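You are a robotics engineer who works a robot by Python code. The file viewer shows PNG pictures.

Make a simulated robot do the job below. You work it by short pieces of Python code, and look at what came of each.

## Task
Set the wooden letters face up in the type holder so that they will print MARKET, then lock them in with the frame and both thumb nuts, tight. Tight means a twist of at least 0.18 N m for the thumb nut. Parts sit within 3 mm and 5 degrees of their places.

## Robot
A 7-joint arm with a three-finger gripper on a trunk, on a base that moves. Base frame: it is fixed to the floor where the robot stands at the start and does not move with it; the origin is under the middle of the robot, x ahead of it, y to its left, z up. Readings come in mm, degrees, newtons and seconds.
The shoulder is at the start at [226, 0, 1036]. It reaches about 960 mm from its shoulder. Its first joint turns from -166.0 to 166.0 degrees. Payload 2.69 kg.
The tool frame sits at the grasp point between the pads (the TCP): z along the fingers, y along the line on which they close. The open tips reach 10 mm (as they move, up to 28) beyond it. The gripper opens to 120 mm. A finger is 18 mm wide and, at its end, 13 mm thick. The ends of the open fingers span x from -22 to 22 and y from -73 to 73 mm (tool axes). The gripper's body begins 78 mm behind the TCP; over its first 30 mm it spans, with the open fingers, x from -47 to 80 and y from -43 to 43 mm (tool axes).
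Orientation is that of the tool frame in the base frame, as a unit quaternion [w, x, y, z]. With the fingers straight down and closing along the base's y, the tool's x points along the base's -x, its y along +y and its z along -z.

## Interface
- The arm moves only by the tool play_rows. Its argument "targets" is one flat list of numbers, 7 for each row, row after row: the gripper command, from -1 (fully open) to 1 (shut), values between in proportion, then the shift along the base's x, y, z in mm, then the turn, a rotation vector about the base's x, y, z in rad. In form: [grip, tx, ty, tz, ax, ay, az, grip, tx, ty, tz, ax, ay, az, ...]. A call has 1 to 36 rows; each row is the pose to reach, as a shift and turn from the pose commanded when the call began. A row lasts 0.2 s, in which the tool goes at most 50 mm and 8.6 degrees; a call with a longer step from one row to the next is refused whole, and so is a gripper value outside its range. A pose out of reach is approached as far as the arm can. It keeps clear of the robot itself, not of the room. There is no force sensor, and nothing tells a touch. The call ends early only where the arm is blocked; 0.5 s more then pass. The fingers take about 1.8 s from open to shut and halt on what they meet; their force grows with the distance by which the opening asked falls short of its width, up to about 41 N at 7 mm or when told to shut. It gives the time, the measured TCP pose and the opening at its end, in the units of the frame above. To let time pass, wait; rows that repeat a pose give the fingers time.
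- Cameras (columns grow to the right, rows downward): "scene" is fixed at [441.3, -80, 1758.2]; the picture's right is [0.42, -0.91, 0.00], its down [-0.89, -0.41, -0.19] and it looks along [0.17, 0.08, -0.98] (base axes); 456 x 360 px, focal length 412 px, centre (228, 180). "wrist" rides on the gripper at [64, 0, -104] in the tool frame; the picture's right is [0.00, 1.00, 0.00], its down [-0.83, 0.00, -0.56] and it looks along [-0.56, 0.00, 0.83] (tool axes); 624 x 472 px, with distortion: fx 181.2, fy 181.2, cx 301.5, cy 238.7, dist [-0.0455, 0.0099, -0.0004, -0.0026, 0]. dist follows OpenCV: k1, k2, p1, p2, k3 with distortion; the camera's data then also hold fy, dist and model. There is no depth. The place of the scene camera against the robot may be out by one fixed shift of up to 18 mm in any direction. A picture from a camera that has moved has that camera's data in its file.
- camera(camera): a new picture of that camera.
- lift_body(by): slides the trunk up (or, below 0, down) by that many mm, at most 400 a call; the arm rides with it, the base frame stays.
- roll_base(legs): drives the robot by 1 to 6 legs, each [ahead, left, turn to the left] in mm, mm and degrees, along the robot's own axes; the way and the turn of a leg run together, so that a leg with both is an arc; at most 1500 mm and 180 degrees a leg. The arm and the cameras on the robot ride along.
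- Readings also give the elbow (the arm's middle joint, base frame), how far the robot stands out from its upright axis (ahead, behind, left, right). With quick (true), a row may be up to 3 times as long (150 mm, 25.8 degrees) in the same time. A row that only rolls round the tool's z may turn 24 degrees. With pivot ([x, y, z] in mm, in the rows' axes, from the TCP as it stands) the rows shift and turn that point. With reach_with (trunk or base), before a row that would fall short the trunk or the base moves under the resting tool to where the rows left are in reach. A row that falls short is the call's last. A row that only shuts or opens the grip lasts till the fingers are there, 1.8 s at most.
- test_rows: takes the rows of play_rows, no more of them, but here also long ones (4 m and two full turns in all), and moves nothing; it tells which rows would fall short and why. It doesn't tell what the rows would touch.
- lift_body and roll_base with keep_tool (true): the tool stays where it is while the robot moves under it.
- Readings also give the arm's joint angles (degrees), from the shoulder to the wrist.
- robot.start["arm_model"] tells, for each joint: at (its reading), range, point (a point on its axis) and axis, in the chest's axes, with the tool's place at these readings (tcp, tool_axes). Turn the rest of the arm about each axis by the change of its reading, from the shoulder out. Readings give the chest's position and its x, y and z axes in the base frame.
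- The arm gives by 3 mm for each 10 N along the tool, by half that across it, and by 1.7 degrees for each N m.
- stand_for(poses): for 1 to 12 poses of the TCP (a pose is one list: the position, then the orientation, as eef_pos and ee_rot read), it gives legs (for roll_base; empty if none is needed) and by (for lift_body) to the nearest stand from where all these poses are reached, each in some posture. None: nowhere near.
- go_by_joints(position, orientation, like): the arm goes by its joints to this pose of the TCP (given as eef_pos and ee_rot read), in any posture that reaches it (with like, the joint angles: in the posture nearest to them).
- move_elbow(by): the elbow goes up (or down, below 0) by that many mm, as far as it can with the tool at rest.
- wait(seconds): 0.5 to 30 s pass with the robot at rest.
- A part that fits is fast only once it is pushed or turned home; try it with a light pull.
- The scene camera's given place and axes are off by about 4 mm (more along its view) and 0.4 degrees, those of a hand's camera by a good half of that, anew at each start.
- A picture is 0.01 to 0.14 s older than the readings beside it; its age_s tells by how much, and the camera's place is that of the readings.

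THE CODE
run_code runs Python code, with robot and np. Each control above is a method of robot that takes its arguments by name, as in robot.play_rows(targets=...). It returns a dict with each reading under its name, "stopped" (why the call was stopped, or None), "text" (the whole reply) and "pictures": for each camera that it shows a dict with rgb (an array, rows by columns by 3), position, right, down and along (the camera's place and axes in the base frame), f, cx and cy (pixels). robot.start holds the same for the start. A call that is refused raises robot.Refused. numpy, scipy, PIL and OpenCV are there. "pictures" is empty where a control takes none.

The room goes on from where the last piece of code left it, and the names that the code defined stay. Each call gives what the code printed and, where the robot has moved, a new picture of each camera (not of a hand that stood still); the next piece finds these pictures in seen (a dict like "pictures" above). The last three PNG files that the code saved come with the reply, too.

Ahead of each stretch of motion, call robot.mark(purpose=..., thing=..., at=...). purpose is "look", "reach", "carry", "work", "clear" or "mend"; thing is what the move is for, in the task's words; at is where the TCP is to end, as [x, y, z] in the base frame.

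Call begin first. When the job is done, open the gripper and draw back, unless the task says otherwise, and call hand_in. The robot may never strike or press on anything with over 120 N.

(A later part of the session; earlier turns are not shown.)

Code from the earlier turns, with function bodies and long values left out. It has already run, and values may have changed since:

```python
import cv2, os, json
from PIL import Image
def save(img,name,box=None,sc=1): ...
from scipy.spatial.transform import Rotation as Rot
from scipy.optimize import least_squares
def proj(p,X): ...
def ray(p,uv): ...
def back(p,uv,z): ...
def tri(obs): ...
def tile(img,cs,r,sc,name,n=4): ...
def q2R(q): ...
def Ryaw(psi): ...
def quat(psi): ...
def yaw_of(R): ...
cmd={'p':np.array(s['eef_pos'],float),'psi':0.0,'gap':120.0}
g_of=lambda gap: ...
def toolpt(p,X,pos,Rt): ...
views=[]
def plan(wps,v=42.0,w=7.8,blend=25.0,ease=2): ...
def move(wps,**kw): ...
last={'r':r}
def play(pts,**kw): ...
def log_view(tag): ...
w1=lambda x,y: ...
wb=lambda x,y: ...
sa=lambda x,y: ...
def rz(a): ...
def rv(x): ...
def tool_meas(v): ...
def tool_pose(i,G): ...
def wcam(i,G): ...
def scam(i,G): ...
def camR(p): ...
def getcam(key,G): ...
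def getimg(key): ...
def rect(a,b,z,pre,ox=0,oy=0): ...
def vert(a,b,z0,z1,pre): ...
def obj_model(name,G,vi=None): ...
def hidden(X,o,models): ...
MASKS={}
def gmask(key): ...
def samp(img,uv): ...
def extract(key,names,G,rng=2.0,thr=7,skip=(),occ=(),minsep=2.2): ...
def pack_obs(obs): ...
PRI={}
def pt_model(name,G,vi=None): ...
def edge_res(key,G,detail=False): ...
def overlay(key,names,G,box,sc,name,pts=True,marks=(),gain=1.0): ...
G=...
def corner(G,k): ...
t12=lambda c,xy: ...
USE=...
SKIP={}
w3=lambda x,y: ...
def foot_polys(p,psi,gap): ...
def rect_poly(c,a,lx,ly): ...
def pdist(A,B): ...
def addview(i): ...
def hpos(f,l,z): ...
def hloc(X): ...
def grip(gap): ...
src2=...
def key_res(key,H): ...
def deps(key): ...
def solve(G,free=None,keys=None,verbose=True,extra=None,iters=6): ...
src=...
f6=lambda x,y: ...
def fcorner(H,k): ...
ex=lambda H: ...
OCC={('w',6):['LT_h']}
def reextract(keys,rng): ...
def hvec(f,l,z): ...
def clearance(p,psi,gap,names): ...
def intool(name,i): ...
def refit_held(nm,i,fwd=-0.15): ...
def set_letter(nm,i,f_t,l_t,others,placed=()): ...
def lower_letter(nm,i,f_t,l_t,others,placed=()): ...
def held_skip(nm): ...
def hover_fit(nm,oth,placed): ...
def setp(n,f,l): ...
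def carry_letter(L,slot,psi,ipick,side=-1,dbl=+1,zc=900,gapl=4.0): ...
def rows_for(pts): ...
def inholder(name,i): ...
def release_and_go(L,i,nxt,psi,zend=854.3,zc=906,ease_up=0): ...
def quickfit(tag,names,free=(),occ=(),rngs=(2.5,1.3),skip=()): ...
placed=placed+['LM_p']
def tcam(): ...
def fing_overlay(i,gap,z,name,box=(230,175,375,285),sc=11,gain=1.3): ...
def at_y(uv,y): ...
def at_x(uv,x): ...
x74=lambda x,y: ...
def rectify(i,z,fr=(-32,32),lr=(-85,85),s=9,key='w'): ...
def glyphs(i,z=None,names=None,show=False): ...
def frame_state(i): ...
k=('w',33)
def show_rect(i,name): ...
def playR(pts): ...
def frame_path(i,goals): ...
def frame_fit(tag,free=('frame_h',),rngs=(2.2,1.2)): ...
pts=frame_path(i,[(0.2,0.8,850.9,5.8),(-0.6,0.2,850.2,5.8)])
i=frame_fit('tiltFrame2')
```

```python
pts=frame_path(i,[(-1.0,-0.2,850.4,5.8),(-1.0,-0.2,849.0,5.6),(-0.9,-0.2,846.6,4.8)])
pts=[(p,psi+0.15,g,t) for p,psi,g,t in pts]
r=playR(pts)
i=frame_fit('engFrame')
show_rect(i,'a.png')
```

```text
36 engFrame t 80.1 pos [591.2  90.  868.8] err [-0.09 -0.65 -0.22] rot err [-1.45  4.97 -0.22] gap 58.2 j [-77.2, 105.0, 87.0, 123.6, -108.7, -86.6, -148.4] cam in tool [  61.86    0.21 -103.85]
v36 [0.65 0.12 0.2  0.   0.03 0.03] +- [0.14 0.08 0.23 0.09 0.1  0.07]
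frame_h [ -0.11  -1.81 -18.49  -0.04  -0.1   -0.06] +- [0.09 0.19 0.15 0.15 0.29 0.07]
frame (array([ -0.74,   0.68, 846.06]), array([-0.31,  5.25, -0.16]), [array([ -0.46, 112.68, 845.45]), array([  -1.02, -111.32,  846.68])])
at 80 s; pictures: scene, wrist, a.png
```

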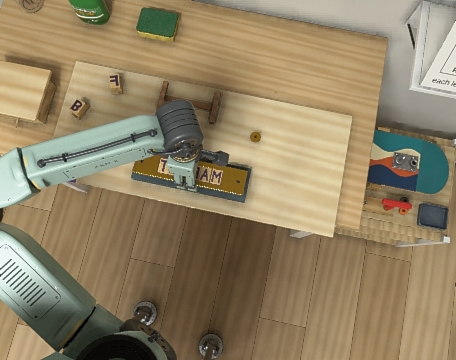

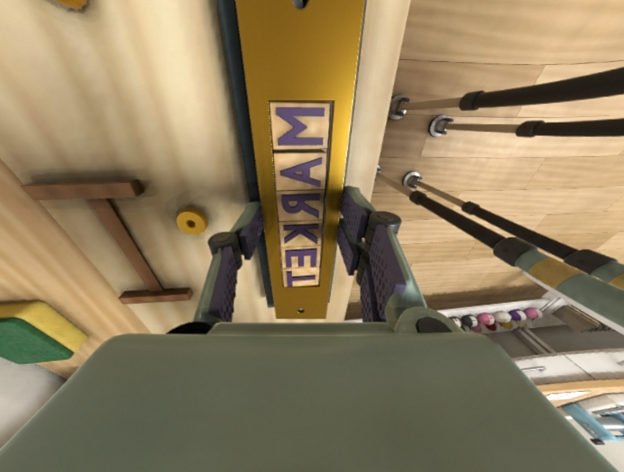

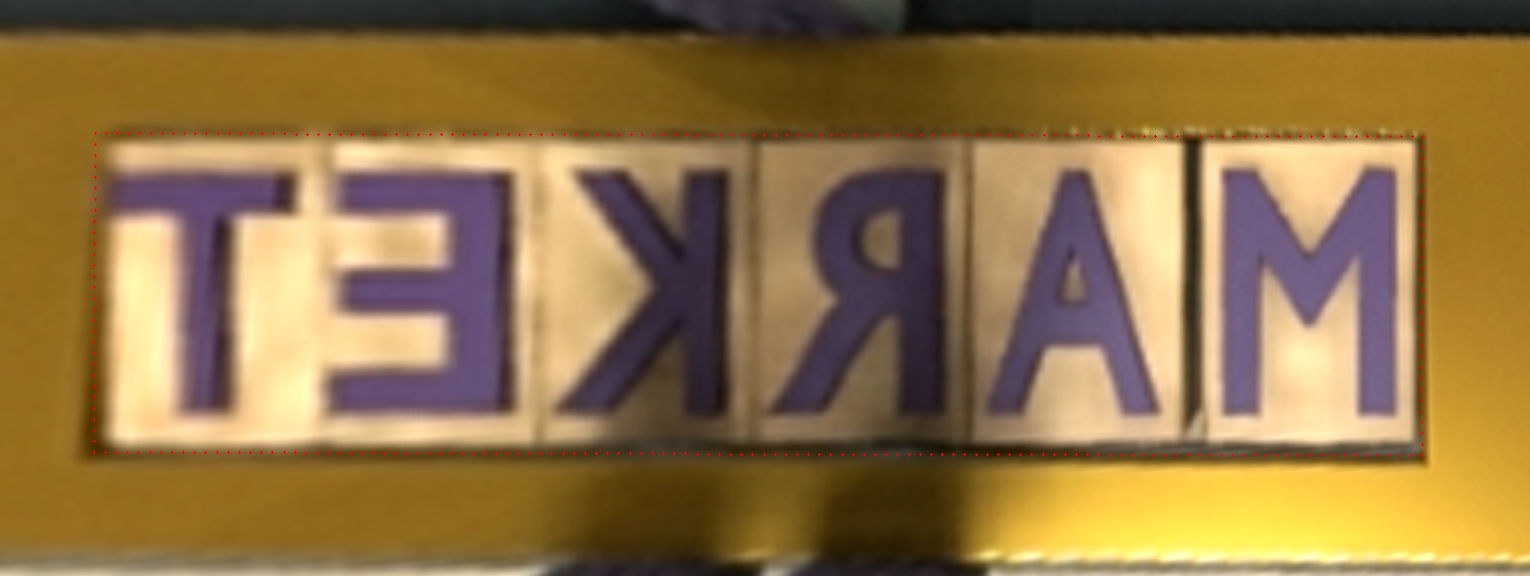

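```python
for n in placed: setp(n,-0.5,hloc(np.r_[G[n][:2],0])[1])
pts=frame_path(i,[(-0.7,0.6,845.8,3.8),(-0.6,0.5,845.2,1.8),(-0.5,0.4,844.6,0.2),(-0.5,0.4,844.2,0)])
pts=[(p,psi-0.1,g,t) for p,psi,g,t in pts]
r=playR(pts)
i=frame_fit('levelFrame')
show_rect(i,'a.png')
def stud_view(i,name):
    ims=[]
    for c in [(300,14),(301,308)]:
        overlay(('w',i),[],G,(c[0]-14,c[1]-14,c[0]+14,c[1]+14),22,'t.png',pts=False,gain=1.5,marks=[pt_model('studRtop',G),pt_model('studLtop',G)]); ims.append(np.array(Image.open('t.png')))
    os.remove('t.png'); Image.fromarray(np.concatenate(ims,1)).save(name)
stud_view(i,'b.png')
```

```text
37 levelFrame t 81.1 pos [588.9  89.5 868.5] err [-0.67 -0.35  1.27] rot err [ 0.02 -0.16 -0.21] gap 58.2 j [-79.5, 105.9, 86.3, 128.1, -104.6, -83.0, -151.1] cam in tool [  64.99   -0.66 -104.48]
v37 [-0.2   0.83 -0.59  0.09  0.01  0.04] +- [0.14 0.07 0.25 0.08 0.1  0.06]
frame_h [ -0.09  -1.81 -18.5   -0.09  -0.1   -0.02] +- [0.09 0.2  0.18 0.2  0.3  0.07]
frame (array([ -1.23,   0.23, 845.22]), array([ 0.15, -0.11, -0.04]), [array([ -1.16, 112.23, 845.52]), array([  -1.3 , -111.77,  844.92])])
at 81 s; pictures: scene, wrist, a.png, b.png
```

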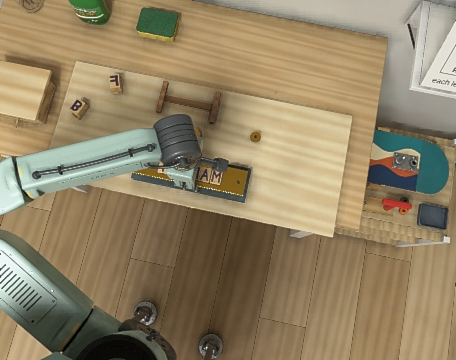

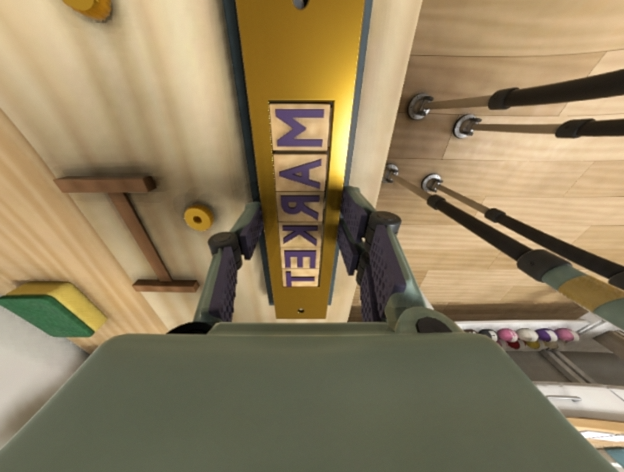

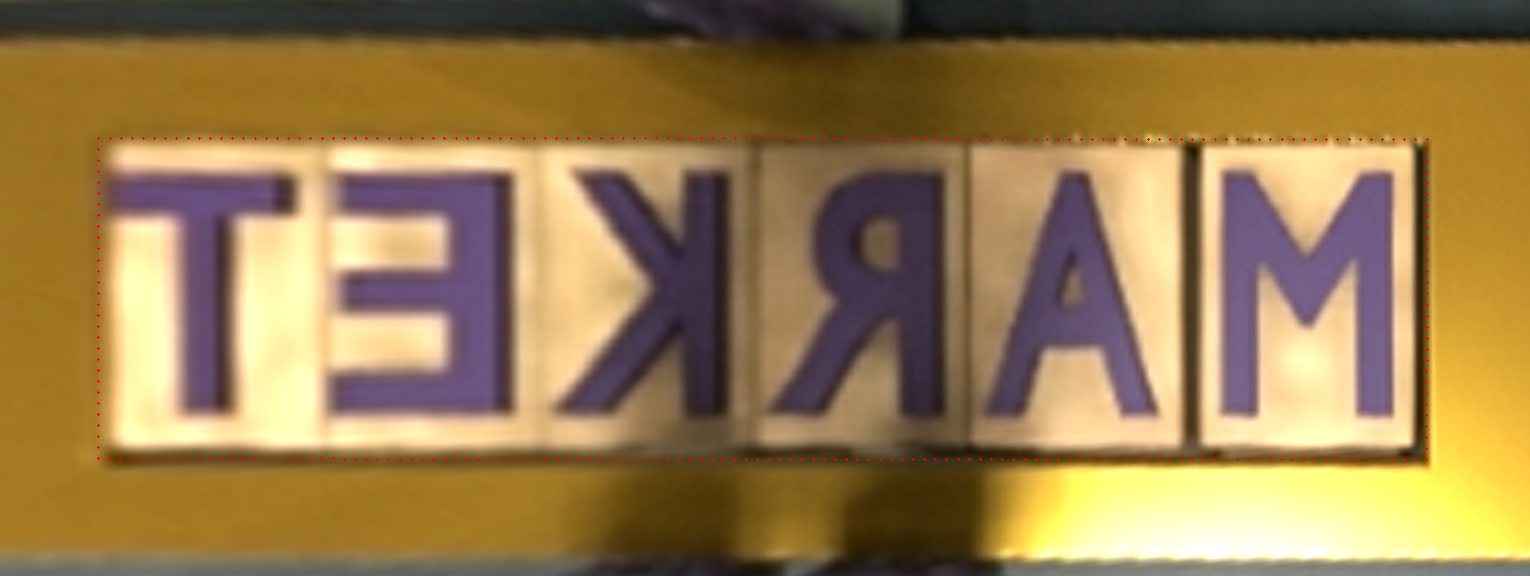

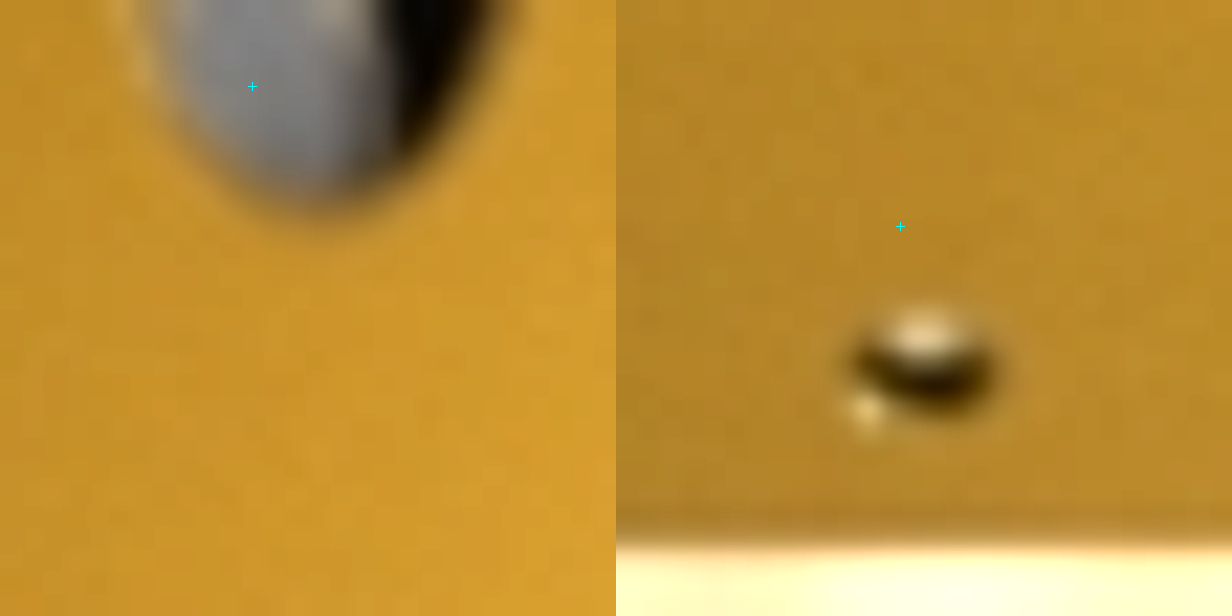

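```python
pts=frame_path(i,[(0.0,0.15,844.8,0),(0.0,0.15,843.2,0),(0.0,0.15,840.5,0),(0,0.15,838,0)])
r=playR(pts)
i=frame_fit('studFrame')
stud_view(i,'b.png')
```

```text
38 studFrame t 82.2 pos [592.5  88.  860.3] err [ 1.68 -2.11  0.28] rot err [-0.07 -0.09 -0.24] gap 58.2 j [-79.0, 105.2, 87.5, 127.9, -103.4, -82.6, -151.2] cam in tool [  63.11    0.69 -103.5 ]
v38 [-0.75  1.07 -0.01  0.05  0.01  0.08] +- [0.12 0.08 0.22 0.08 0.1  0.06]
frame_h [ -0.07  -1.81 -18.48  -0.12  -0.11  -0.02] +- [0.09 0.2  0.18 0.2  0.3  0.07]
frame (array([  0.79,  -0.75, 837.13]), array([ 0.08, -0.07,  0.03]), [array([  0.73, 111.25, 837.29]), array([   0.86, -112.75,  836.97])])
at 82 s; pictures: scene, wrist, b.png
```

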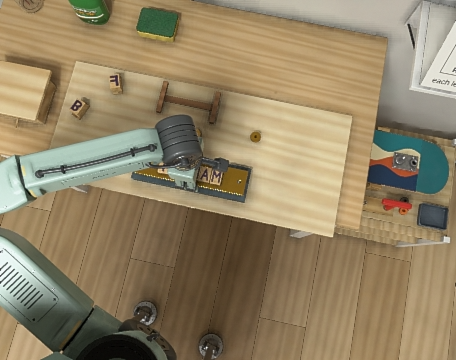

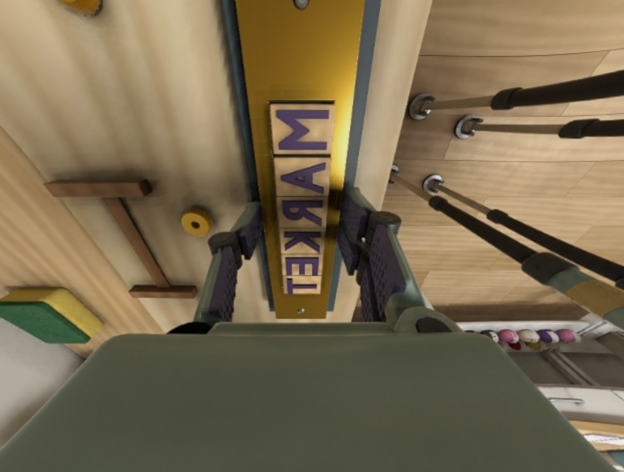

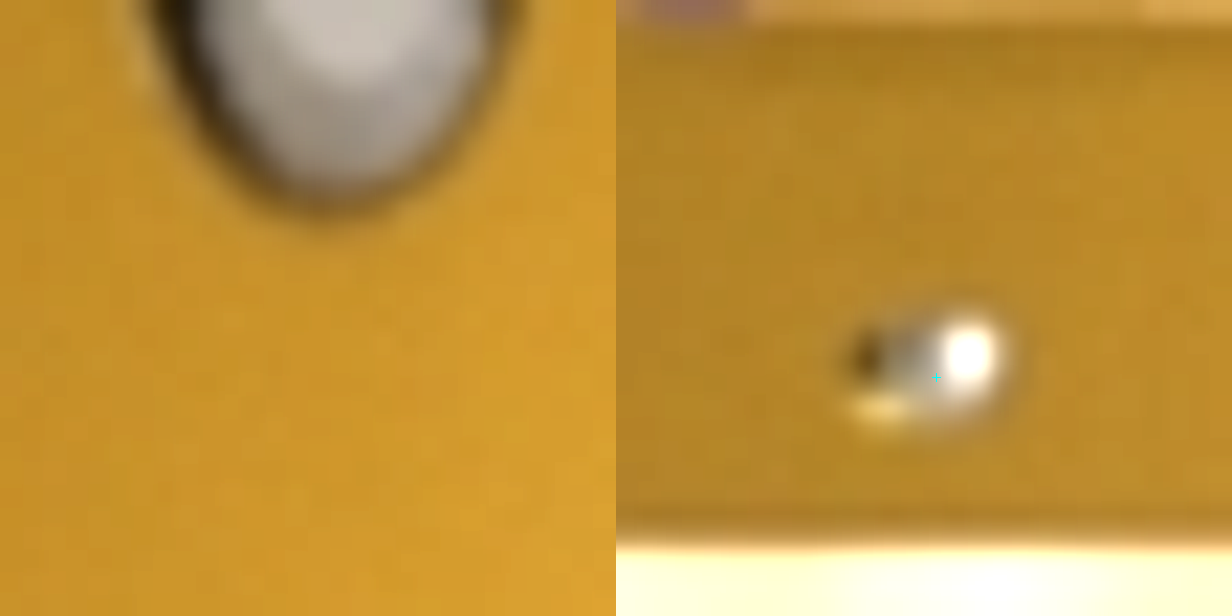

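```python
pts=frame_path(i,[(0.5,-0.45,835,0),(0.4,-0.4,832,0),(0.4,-0.4,829.5,0),(0.4,-0.4,828.0,0)])
r=playR(pts)
i=frame_fit('downFrame')
p,_=tool_pose(i,G); print('tool z',p[2],'cmd',cmd['p'],'above holder',p[2]-G['zt'][0]-G['hdim'][2])
save(views[i]['w']['rgb'],'a.png',(200,0,400,325),4.5)
```

```text
39 downFrame t 83.2 pos [590.   89.5 854.2] err [-0.37 -0.91  3.31] rot err [ 0.07  0.09 -0.12] gap 58.2 j [-78.9, 104.8, 88.2, 128.1, -102.8, -82.3, -151.3] cam in tool [  64.92   -0.21 -105.6 ]
v39 [-0.11  0.78 -0.58  0.02 -0.04  0.05] +- [0.05 0.08 0.18 0.07 0.09 0.04]
frame_h [ -0.08  -1.81 -18.49  -0.14  -0.11  -0.03] +- [0.09 0.2  0.18 0.2  0.3  0.07]
frame (array([ -0.42,  -0.  , 831.51]), array([ 0.25,  0.15, -0.01]), [array([ -0.39, 112.  , 832.  ]), array([  -0.45, -112.  ,  831.03])])
tool z 854.4252645821236 cmd [590.37  90.41 850.89] above holder 27.718911354366398
at 83 s; pictures: scene, wrist, a.png
```

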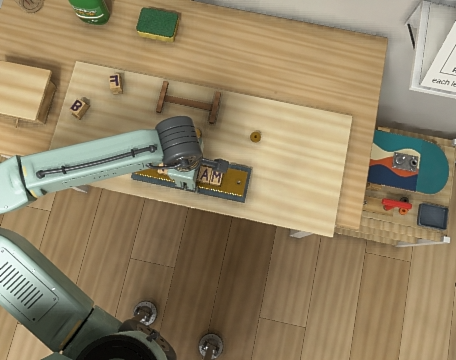

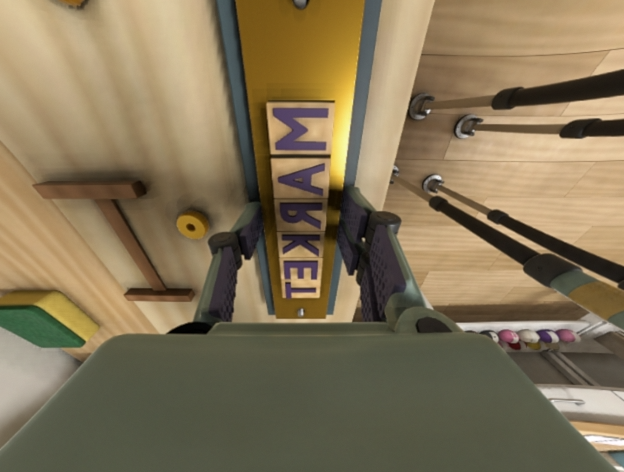

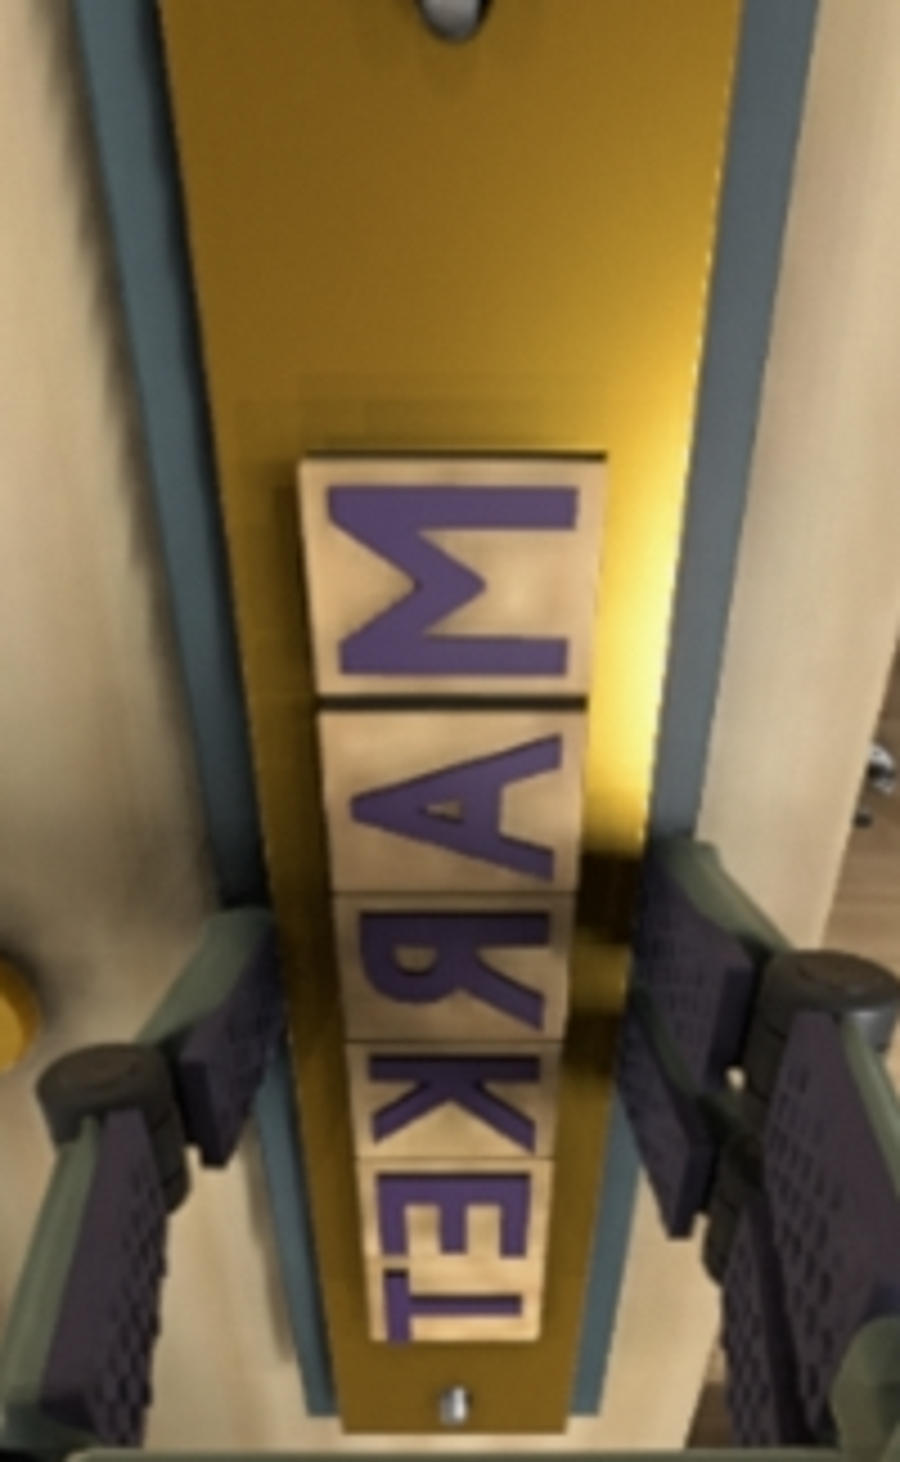

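```python
tc=tcam()
print('finger back, single',[at_x(w1(*uv),9).round(1) for uv in [(275,522),(240,578),(205,640),(185,668)]])
print('finger back, double',[at_x(w1(*uv),22).round(1) for uv in [(950,408),(958,435),(1000,492),(1040,543)]])
def gold(px):
    px=px.astype(float)+3; return np.log(px[...,0]/px[...,2])
def nut_outline(i,X,rmax=34):
    "silhouette points of the nut in view i, by colour, on rays from its centre"
    cam=wcam(i,G); c=proj(cam,X)[0]; img=views[i]['w']['rgb'].astype(float); out=[]
    for a in np.radians(np.arange(0,360,8)):
        d=np.array([np.cos(a),np.sin(a)]); e=proj(cam,np.array(X)+np.array([[12*np.cos(t),12*np.sin(t),z] for t in np.linspace(0,6.28,40) for z in (0,-8)]))
        hull=cv2.convexHull(e.astype(np.float32)); rr=np.arange(2,rmax*1.6,.25); ins=[cv2.pointPolygonTest(hull,tuple(map(float,c+r*d)),False)>0 for r in rr]; r0=rr[np.sum(ins)-1]
        rr=np.arange(r0-4,r0+4,.125); g=gold(np.clip(samp(img,c+rr[:,None]*d),0,255)); gi,go=np.median(g[:10]),np.median(g[-10:])
        if gi-go<0.45: continue
        pr=samp(img,c+rr[:,None]*d); gr=np.linalg.norm(pr[6:]-pr[:-6],axis=1)*np.clip(g[:-6]-g[6:],0,1); out.append(c+rr[3+np.argmax(gr)]*d)
    return np.array(out)
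def cyl_res(cam,pts,X,R,T,Rm=np.eye(3)):
    t=np.linspace(0,2*np.pi,120,endpoint=False); ring=np.stack([R*np.cos(t),R*np.sin(t),0*t],1)
    e=proj(cam,np.r_[ring,ring-[0,0,T]]@Rm.T+X); 
    from scipy.spatial import ConvexHull
    eq=ConvexHull(e).equations; return (pts@eq[:,:2].T+eq[:,2]).max(1)
N={'n1':np.array([680.5,128.,821.]),'n2':np.r_[back(scam(0,G),sa(1077,484),821)[0]]}
N['n2']=tri([(scam(0,G),sa(1077,484)),(wcam(25,G),np.array([111-36+31.8,61-36+36.8])),(wcam(31,G),np.array([131-36+34.3,114-36+36.6]))])[0]; print(N)
NV={'n1':[11,13,15,17,19,21,23,25,29,31,33,36,39],'n2':[14,23,25,29,31]}
for it in range(2):
    NO={n:[(wcam(j,G),nut_outline(j,N[n])) for j in js] for n,js in NV.items()}
    f=lambda x:np.concatenate([cyl_res(cam,pts,x[3*a:3*a+3],x[6],x[7]) for a,n in enumerate(N) for cam,pts in NO[n] if len(pts)])
    sol=least_squares(f,np.r_[N['n1'],N['n2'],12,8],loss='soft_l1',f_scale=0.3,diff_step=1e-5); N['n1'],N['n2']=sol.x[:3],sol.x[3:6]; print(sol.x,np.std(sol.fun),len(sol.fun))
print('table',G['zt'],'studs',pt_model('studLtop',G),pt_model('studRtop',G))
```

```text
finger back, single [array([  9. , -40.3,  19. ]), array([  9. , -40.3,   3.7]), array([  9. , -39.9, -10. ]), array([  9. , -40.1, -15.4])]
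finger back, double [array([22. , 40.9, 23. ]), array([22. , 39.2, 13.4]), array([22. , 38.8, -3.3]), array([ 22. ,  38.8, -15.3])]
{'n1': array([680.5, 128. , 821. ]), 'n2': array([735.06,  -6.85, 821.91])}
[681.66 128.02 819.83 736.01  -6.69 819.88  12.45   6.77] 0.7097614074948762 810
[681.63 128.02 819.88 735.93  -6.7  819.96  12.43   6.8 ] 0.749544358087493 801
table [808.84] studs [564.93 200.95 841.65] [615.15 -17.41 841.65]
at 83 s; pictures: none, as the robot has not moved
```

```python
p=cmd['p'].copy(); psi=cmd['psi']; print(cmd['tilt'])
robot.mark(purpose='clear',thing='frame',at=[round(p[0],1),round(p[1],1),888])
playR([(p+[0,0,1.5],psi,54,cmd['tilt']*.5),(p+[0,0,2.8],psi,58.5,np.zeros(3)),(p+[0,0,3.5],psi,63,np.zeros(3)),(p+[0,0,6],psi,68,np.zeros(3))])
n=N['n1']
pl=plan([((p[0],p[1],892),psi,68),((n[0],n[1],890),126,42),((n[0],n[1],841.0),126,42)],v=36,blend=16,ease=3)
robot.mark(purpose='reach',thing='thumb nut',at=[round(n[0],1),round(n[1],1),840.5])
r=play(pl)
G['frame_p']=np.r_[G['holder'][:2],G['zt'][0]+G['hdim'][2]+G['fdim'][2],G['holder'][2]]; PRI['frame_p']=(G['frame_p'].copy(),np.array([.7,.7,3,.3]))
v=log_view('atNut1'); i=len(views)-1; addview(i)
overlay(('w',i),['holder','frame_p']+placed,G,(230,0,624,325),4,'a.png',pts=False,marks=[N['n1']])
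save(v['w']['rgb'],'b.png',(200,120,460,335),6)
```

```text
[-0.03 -0.24  0.  ]
40 atNut1 t 87.7 pos [680. 127. 843.] err [-1.63 -1.02  2.  ] rot err [ 0.15  0.05 -0.1 ] gap 41.5 j [-70.3, 104.6, 94.1, 109.2, -102.5, -81.5, -163.4] cam in tool [  64.55   -2.67 -103.87]
at 88 s; pictures: scene, wrist, a.png, b.png
```

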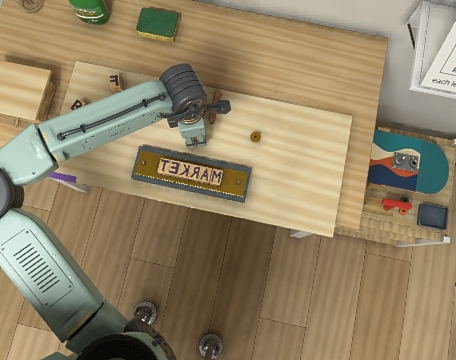

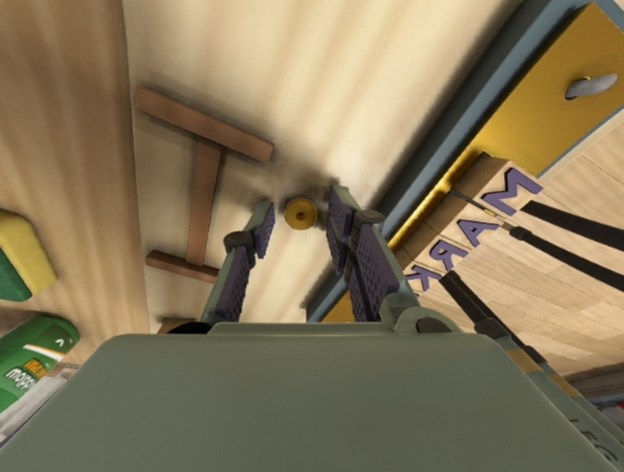

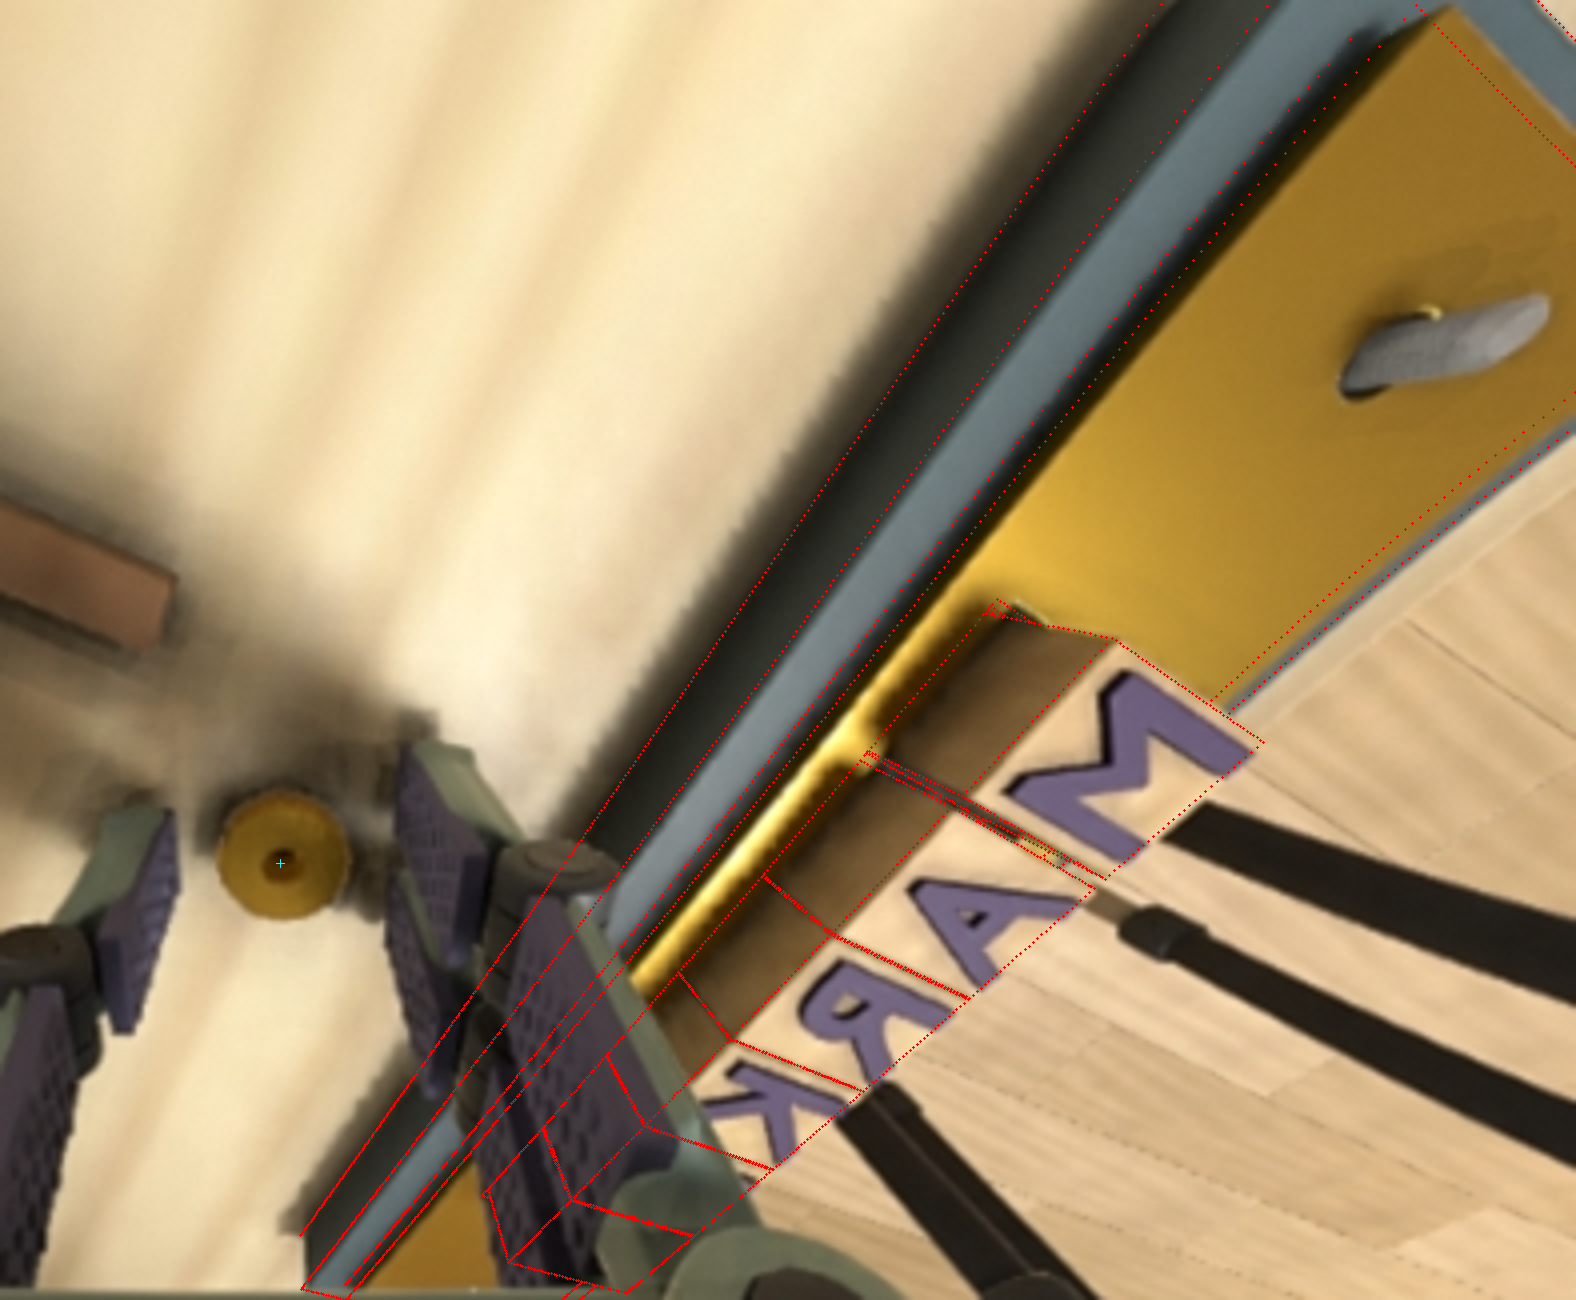

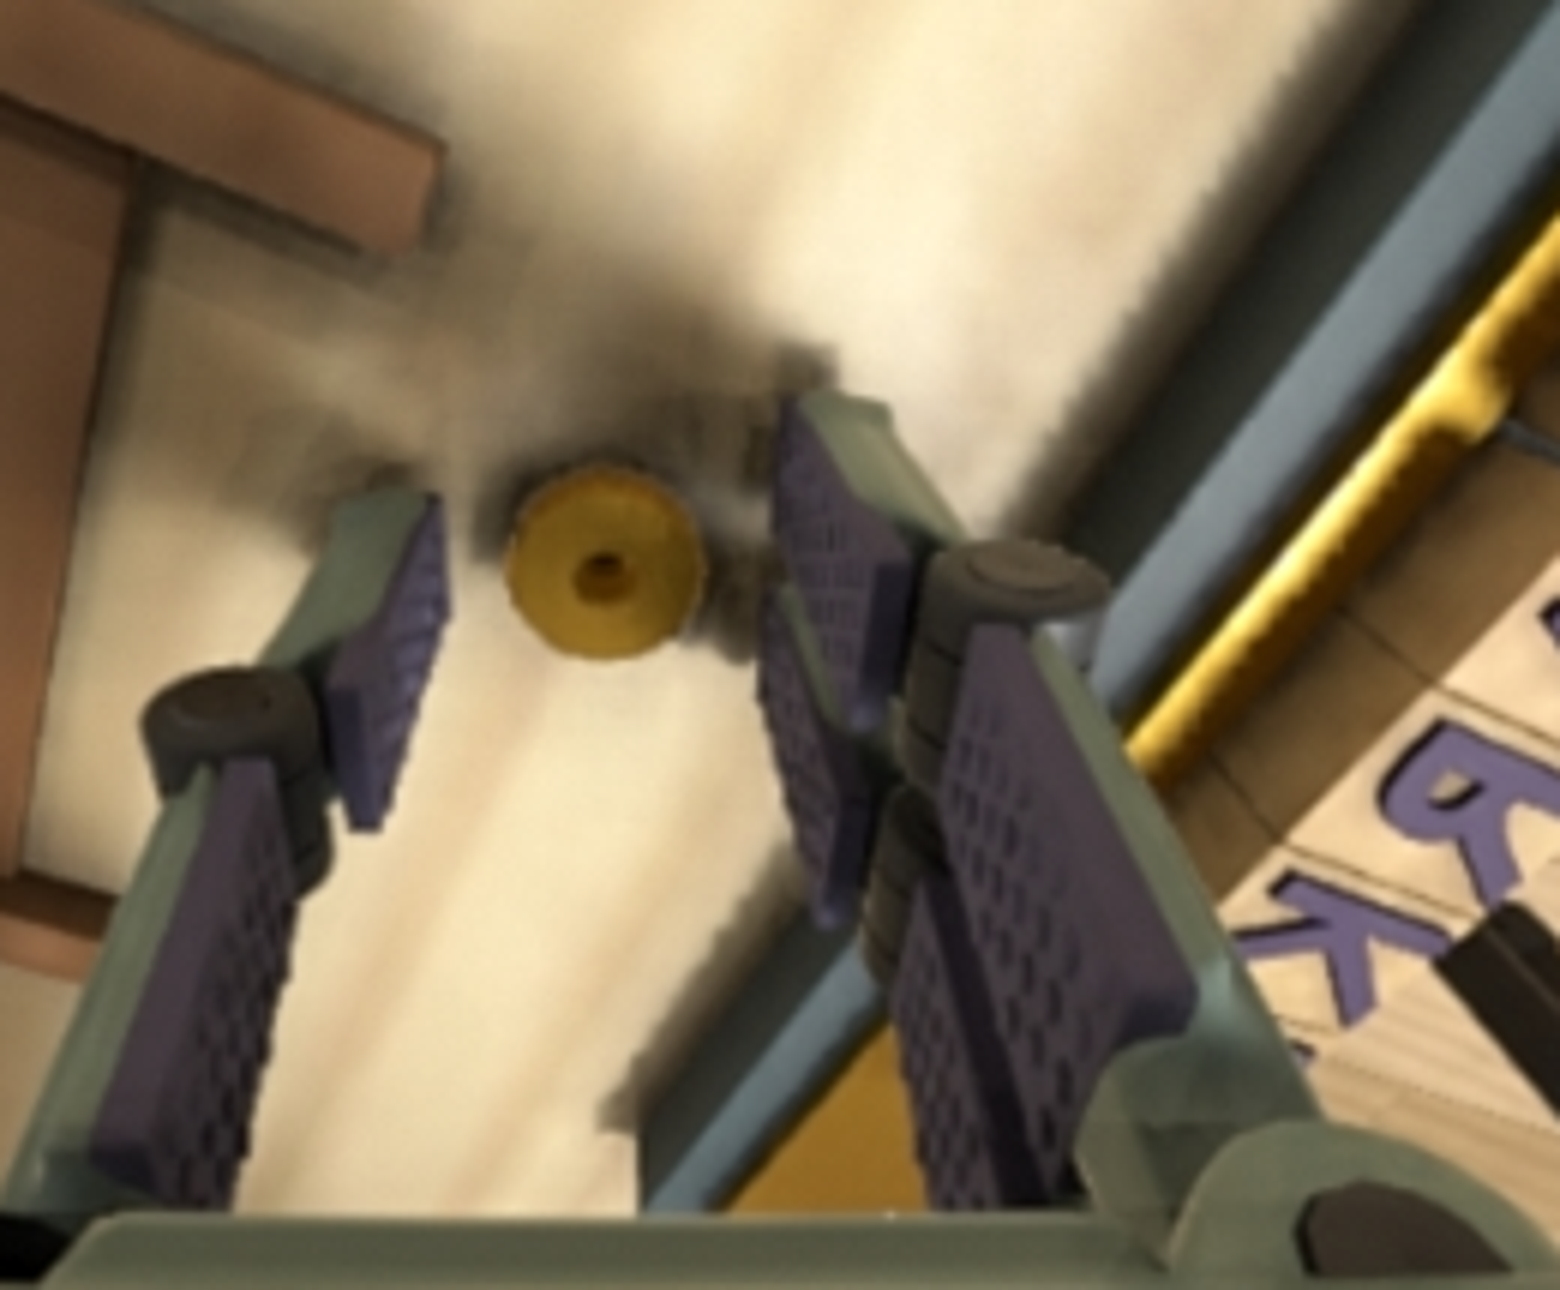

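```python
src=src.replace("        return np.array(g[:3]),rz(g[3]),E,B","        return np.array(g[:3]),(rz(g[3]) if len(g)==4 else rz(g[3])@rv([g[4],g[5],0])),E,B")
exec(src); exec(src2)
MASKS[42]=[[w1(*a) for a in [(332,505),(385,485),(440,492),(455,610),(385,835),(335,835),(332,880),(300,910),(235,1220),(-20,1220),(160,790),(138,720),(165,675),(258,662)]],
 [w1(*a) for a in [(778,398),(830,388),(890,402),(965,535),(1060,545),(1112,590),(1095,670),(1310,1110),(1560,1220),(925,1220),(890,1000),(860,950),(812,928),(753,700),(765,560)]]]
G['frame_p']=np.r_[G['frame_p'][:4]+[0,0,2.5,0],0,0]; PRI['frame_p']=(G['frame_p'].copy(),np.array([.6,.6,3,.3,1.5,1.5]))
k=('w',40); USE[k]=['holder','frame_p']+placed; OCC[k]=[]; SKIP[k]=('holder:p_','holder:f_')
for rng in (4,2.5,1.5,1.1):
    reextract([k],rng); solve(G,['v40','frame_p'],keys=[k],verbose=(rng==1.1))
print(edge_res(k,G,True)); print(inholder('frame_p',40), 'holder top',G['zt']+G['hdim'][2])
overlay(k,USE[k],G,(400,0,624,240),6,'a.png',pts=True,gain=1.4)
save(views[14]['w']['rgb'],'b.png',(140,50,290,170),10)
```

```text
v40 [ 1.38  0.77  0.37 -0.07 -0.06  0.06] +- [0.19 0.11 0.21 0.05 0.07 0.07]
frame_p [589.85  91.59 832.27  12.91  -0.12  -0.17] +- [0.4  0.24 0.53 0.16 0.21 0.19]
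{'holder:t_far': (215, -0.13, 0.23, 30), 'holder:t_right': (3, -0.08, 0.04, 44), 'holder:t_near': (43, 0.05, 0.04, 49), 'holder:b_far': (35, 0.92, 0.27, 7), 'frame_p:t_far': (206, -0.14, 0.17, 63), 'frame_p:t_right': (23, -0.01, 0.37, 16), 'frame_p:t_near': (43, -0.03, 0.09, 17), 'frame_p:b_far': (110, 0.14, 0.3, 13), 'frame_p:p_far': (12, 0.24, 0.39, 8), 'frame_p:p_right': (3, 0.01, 0.05, 66), 'LE_p:t_near': (5, -0.3, 0.77, 14), 'LK_p:t_far': (9, -0.01, 0.04, 65), 'LK_p:t_near': (10, 0.05, 0.13, 11), 'LR_p:t_far': (23, 0.21, 0.04, 60), 'LR_p:t_near': (12, -0.03, 0.68, 17), 'LA_p:t_far': (29, -0.28, 0.14, 63), 'LA_p:t_right': (10, 0.03, 0.15, 14), 'LA_p:t_near': (8, -0.19, 0.19, 25), 'LA_p:v_FR': (5, 0.71, 0.83, 8), 'LM_p:t_far': (37, 0.02, 0.23, 49), 'LM_p:t_right': (22, 0.02, 0.35, 19), 'LM_p:t_near': (21, 0.32, 0.52, 83), 'LM_p:t_left': (9, 0.14, 0.06, 66), 'LM_p:v_FL': (7, 0.39, 0.11, 19), 'LM_p:v_FR': (10, 0.15, 0.1, 36)}
(array([ -0.22,  -0.13, 832.27]), array([-0.12, -0.17, -0.04])) holder top [826.71]
at 88 s; pictures: a.png, b.png
```

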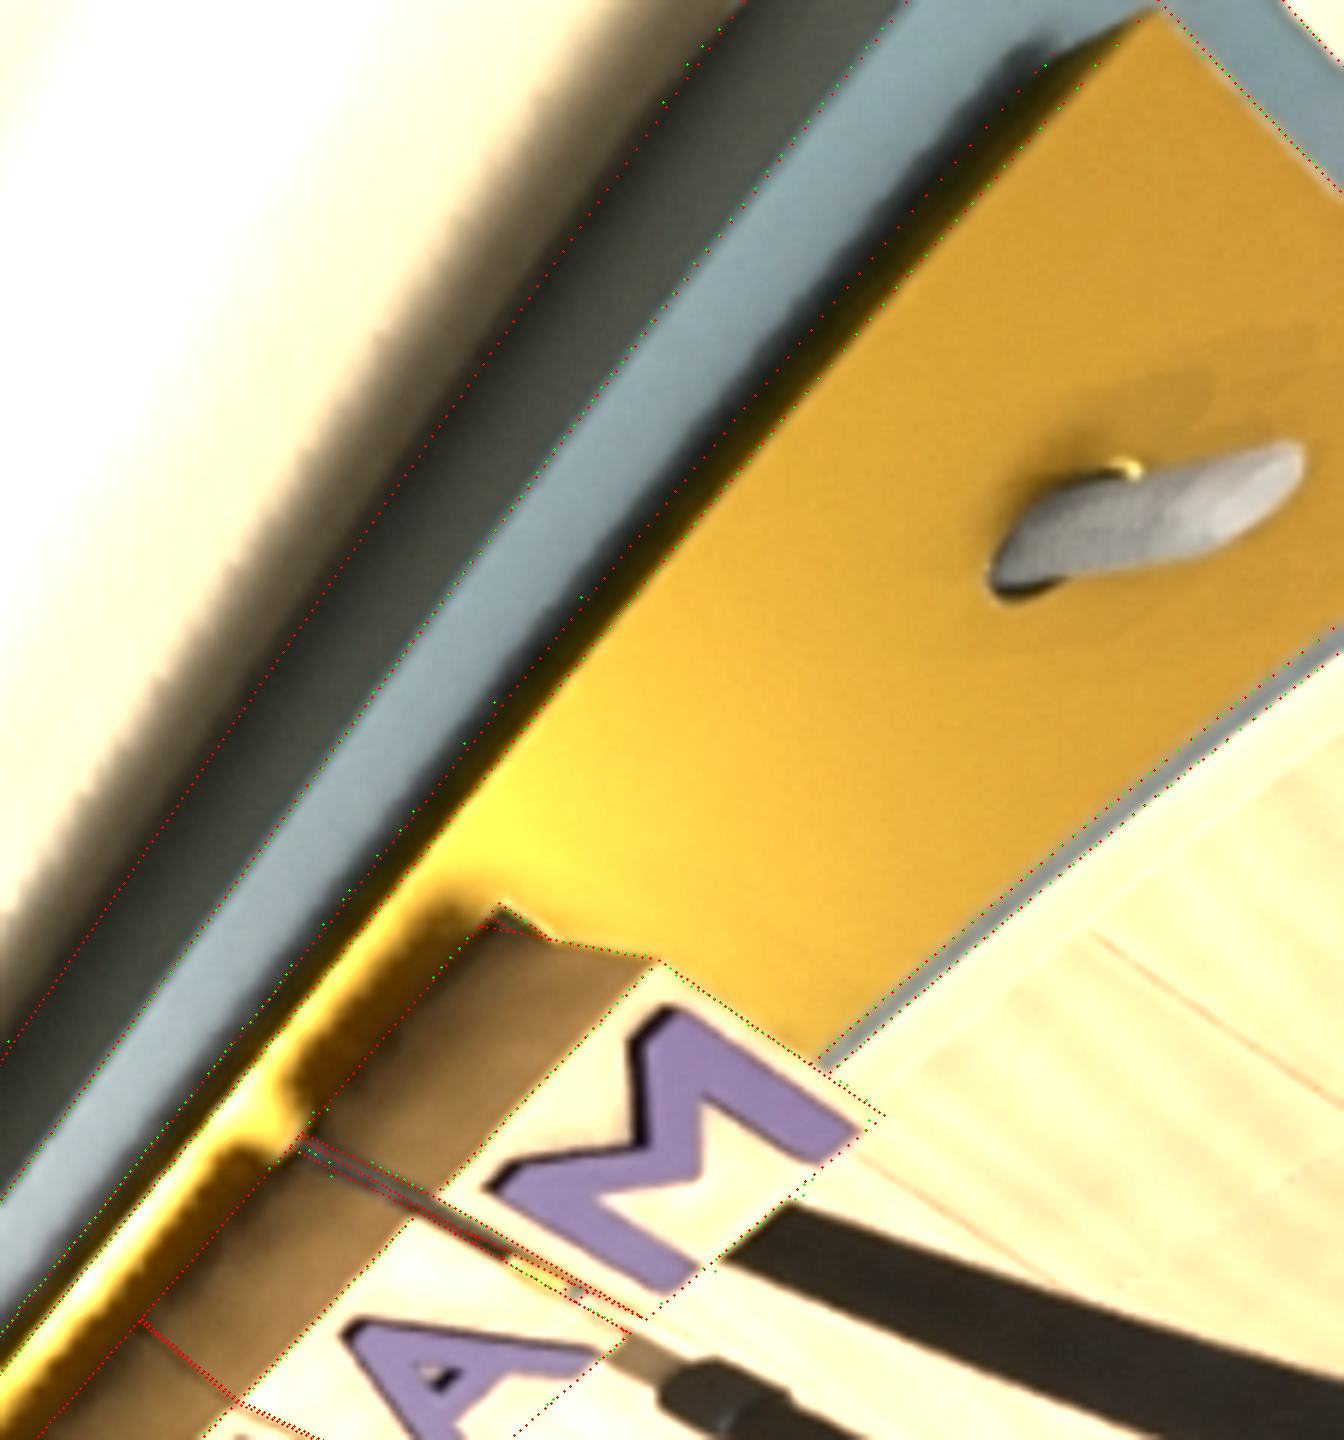

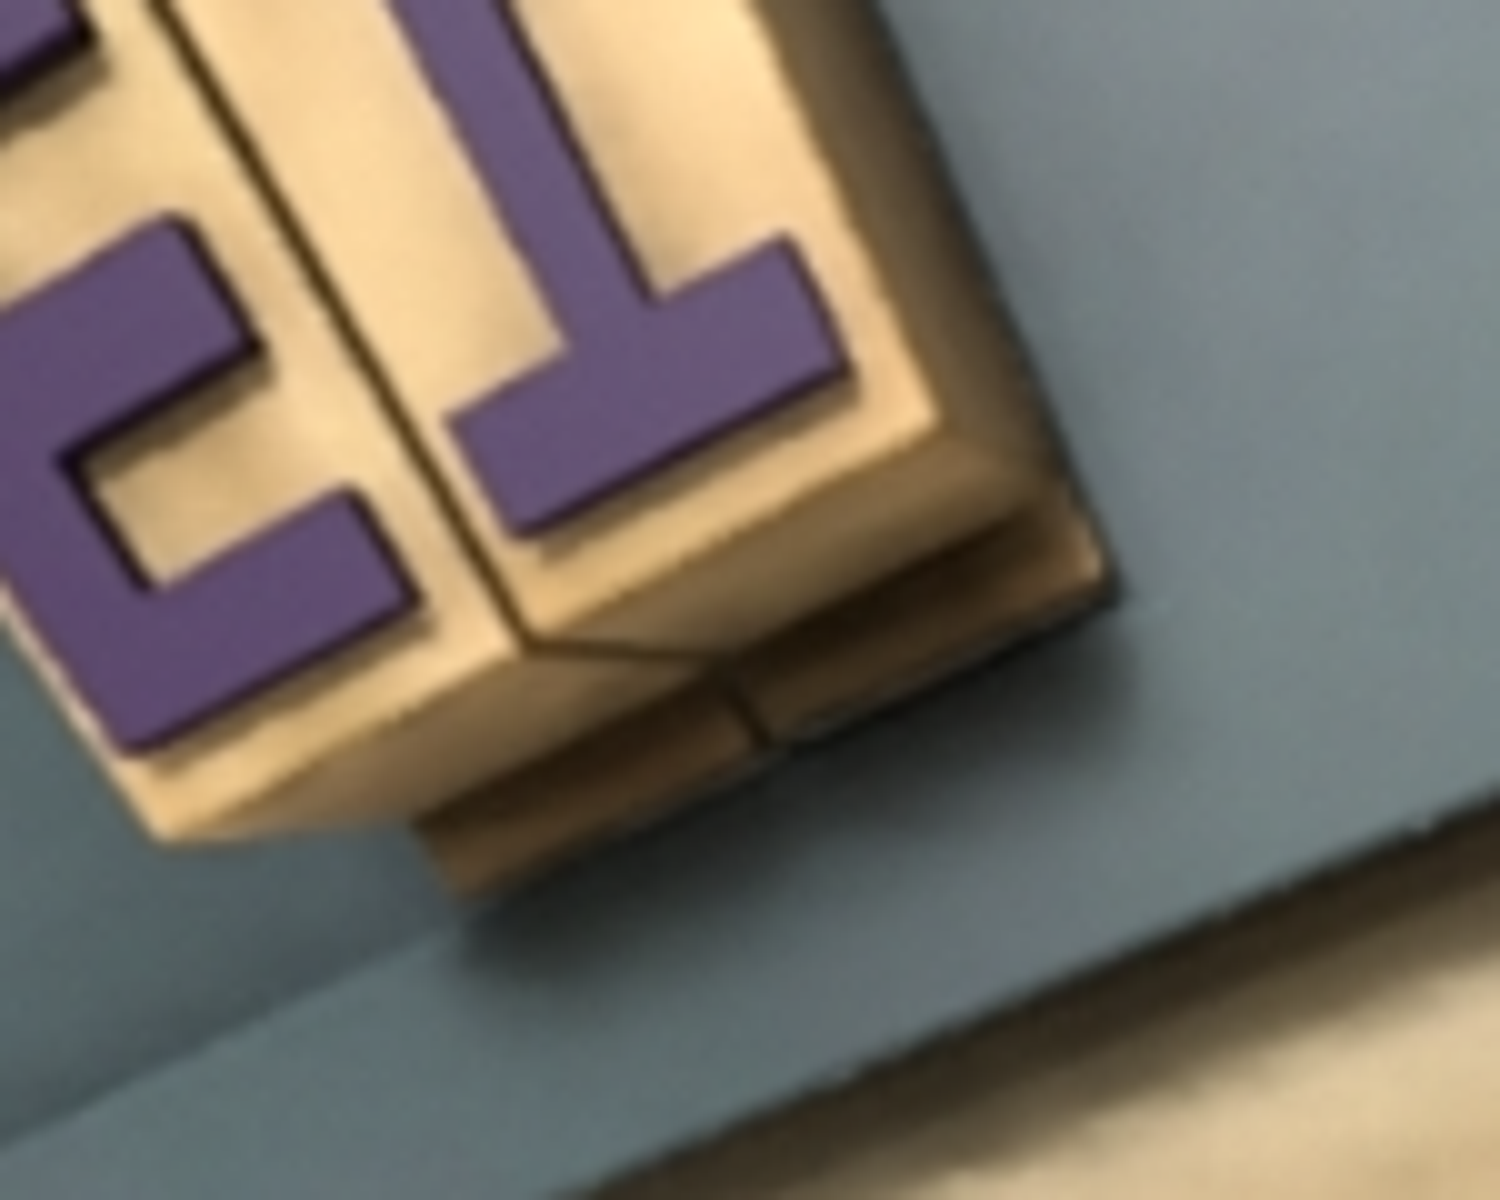

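```python
p,Rt=tool_pose(40,G); print(p,p-cmd['p'],Rt.T@(N['n1']-p))
d=np.r_[N['n1'][:2]-p[:2],840.6-p[2]]; print(d)
p0=cmd['p'].copy()
play([(p0+d*.6,126,36),(p0+d,126,31)])
r=grip(17); print('gap',r['finger_gap'])
i=quickfit('gripNut1',['holder','frame_p']+placed,skip=('holder:p_','holder:f_'))
zg=tool_pose(i,G)[0][2]-G['zt'][0]; print('tool above table',zg)
save(views[i]['w']['rgb'],'a.png',(200,120,460,335),6)
if 21<r['finger_gap']<27:
    SL=pt_model('studLtop',G); SR=pt_model('studRtop',G)
    robot.mark(purpose='carry',thing='thumb nut',at=[round(SL[0],1),round(SL[1],1),round(SL[2]+zg,1)])
    p0=cmd['p'].copy(); psiN=129
    r=move([((p0[0],p0[1],893),126,17),((SL[0],SL[1],893),psiN,17),((SL[0],SL[1],SL[2]+zg+4),psiN,17)],v=32,blend=14,ease=3)
    v=log_view('hoverNut1'); i=len(views)-1; addview(i)
    overlay(('w',i),['holder','frame_p']+placed,G,(150,0,450,325),4.5,'b.png',pts=False,marks=[SL])
```

```text
[682.53 128.15 843.25] [0.9  0.13 2.25] [-0.44  0.8  23.36]
[-0.9  -0.13 -2.65]
gap 24.7
41 gripNut1 t 89.5 pos [680.4 125.5 839.6] err [-0.33 -2.39  1.25] rot err [ 0.15  0.05 -0.  ] gap 24.7 j [-70.4, 104.3, 94.3, 109.6, -102.1, -81.2, -163.7] cam in tool [  62.89   -1.29 -103.87]
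v41 [ 0.73  1.35  0.83 -0.1  -0.06  0.07] +- [0.17 0.1  0.19 0.06 0.06 0.07]
true-cmd [ 0.66 -0.31  1.94] [-0.01 -0.13  0.19]
tool above table 31.4481265360688
42 hoverNut1 t 91.8 pos [564.1 200.3 877.5] err [-0.83 -0.65  0.4 ] rot err [ 0.05  0.1  -0.18] gap 24.7 j [-94.5, 106.9, 86.4, 124.1, -106.0, -83.7, -158.0] cam in tool [  63.82   -1.3  -104.62]
at 92 s; pictures: scene, wrist, a.png, b.png
```

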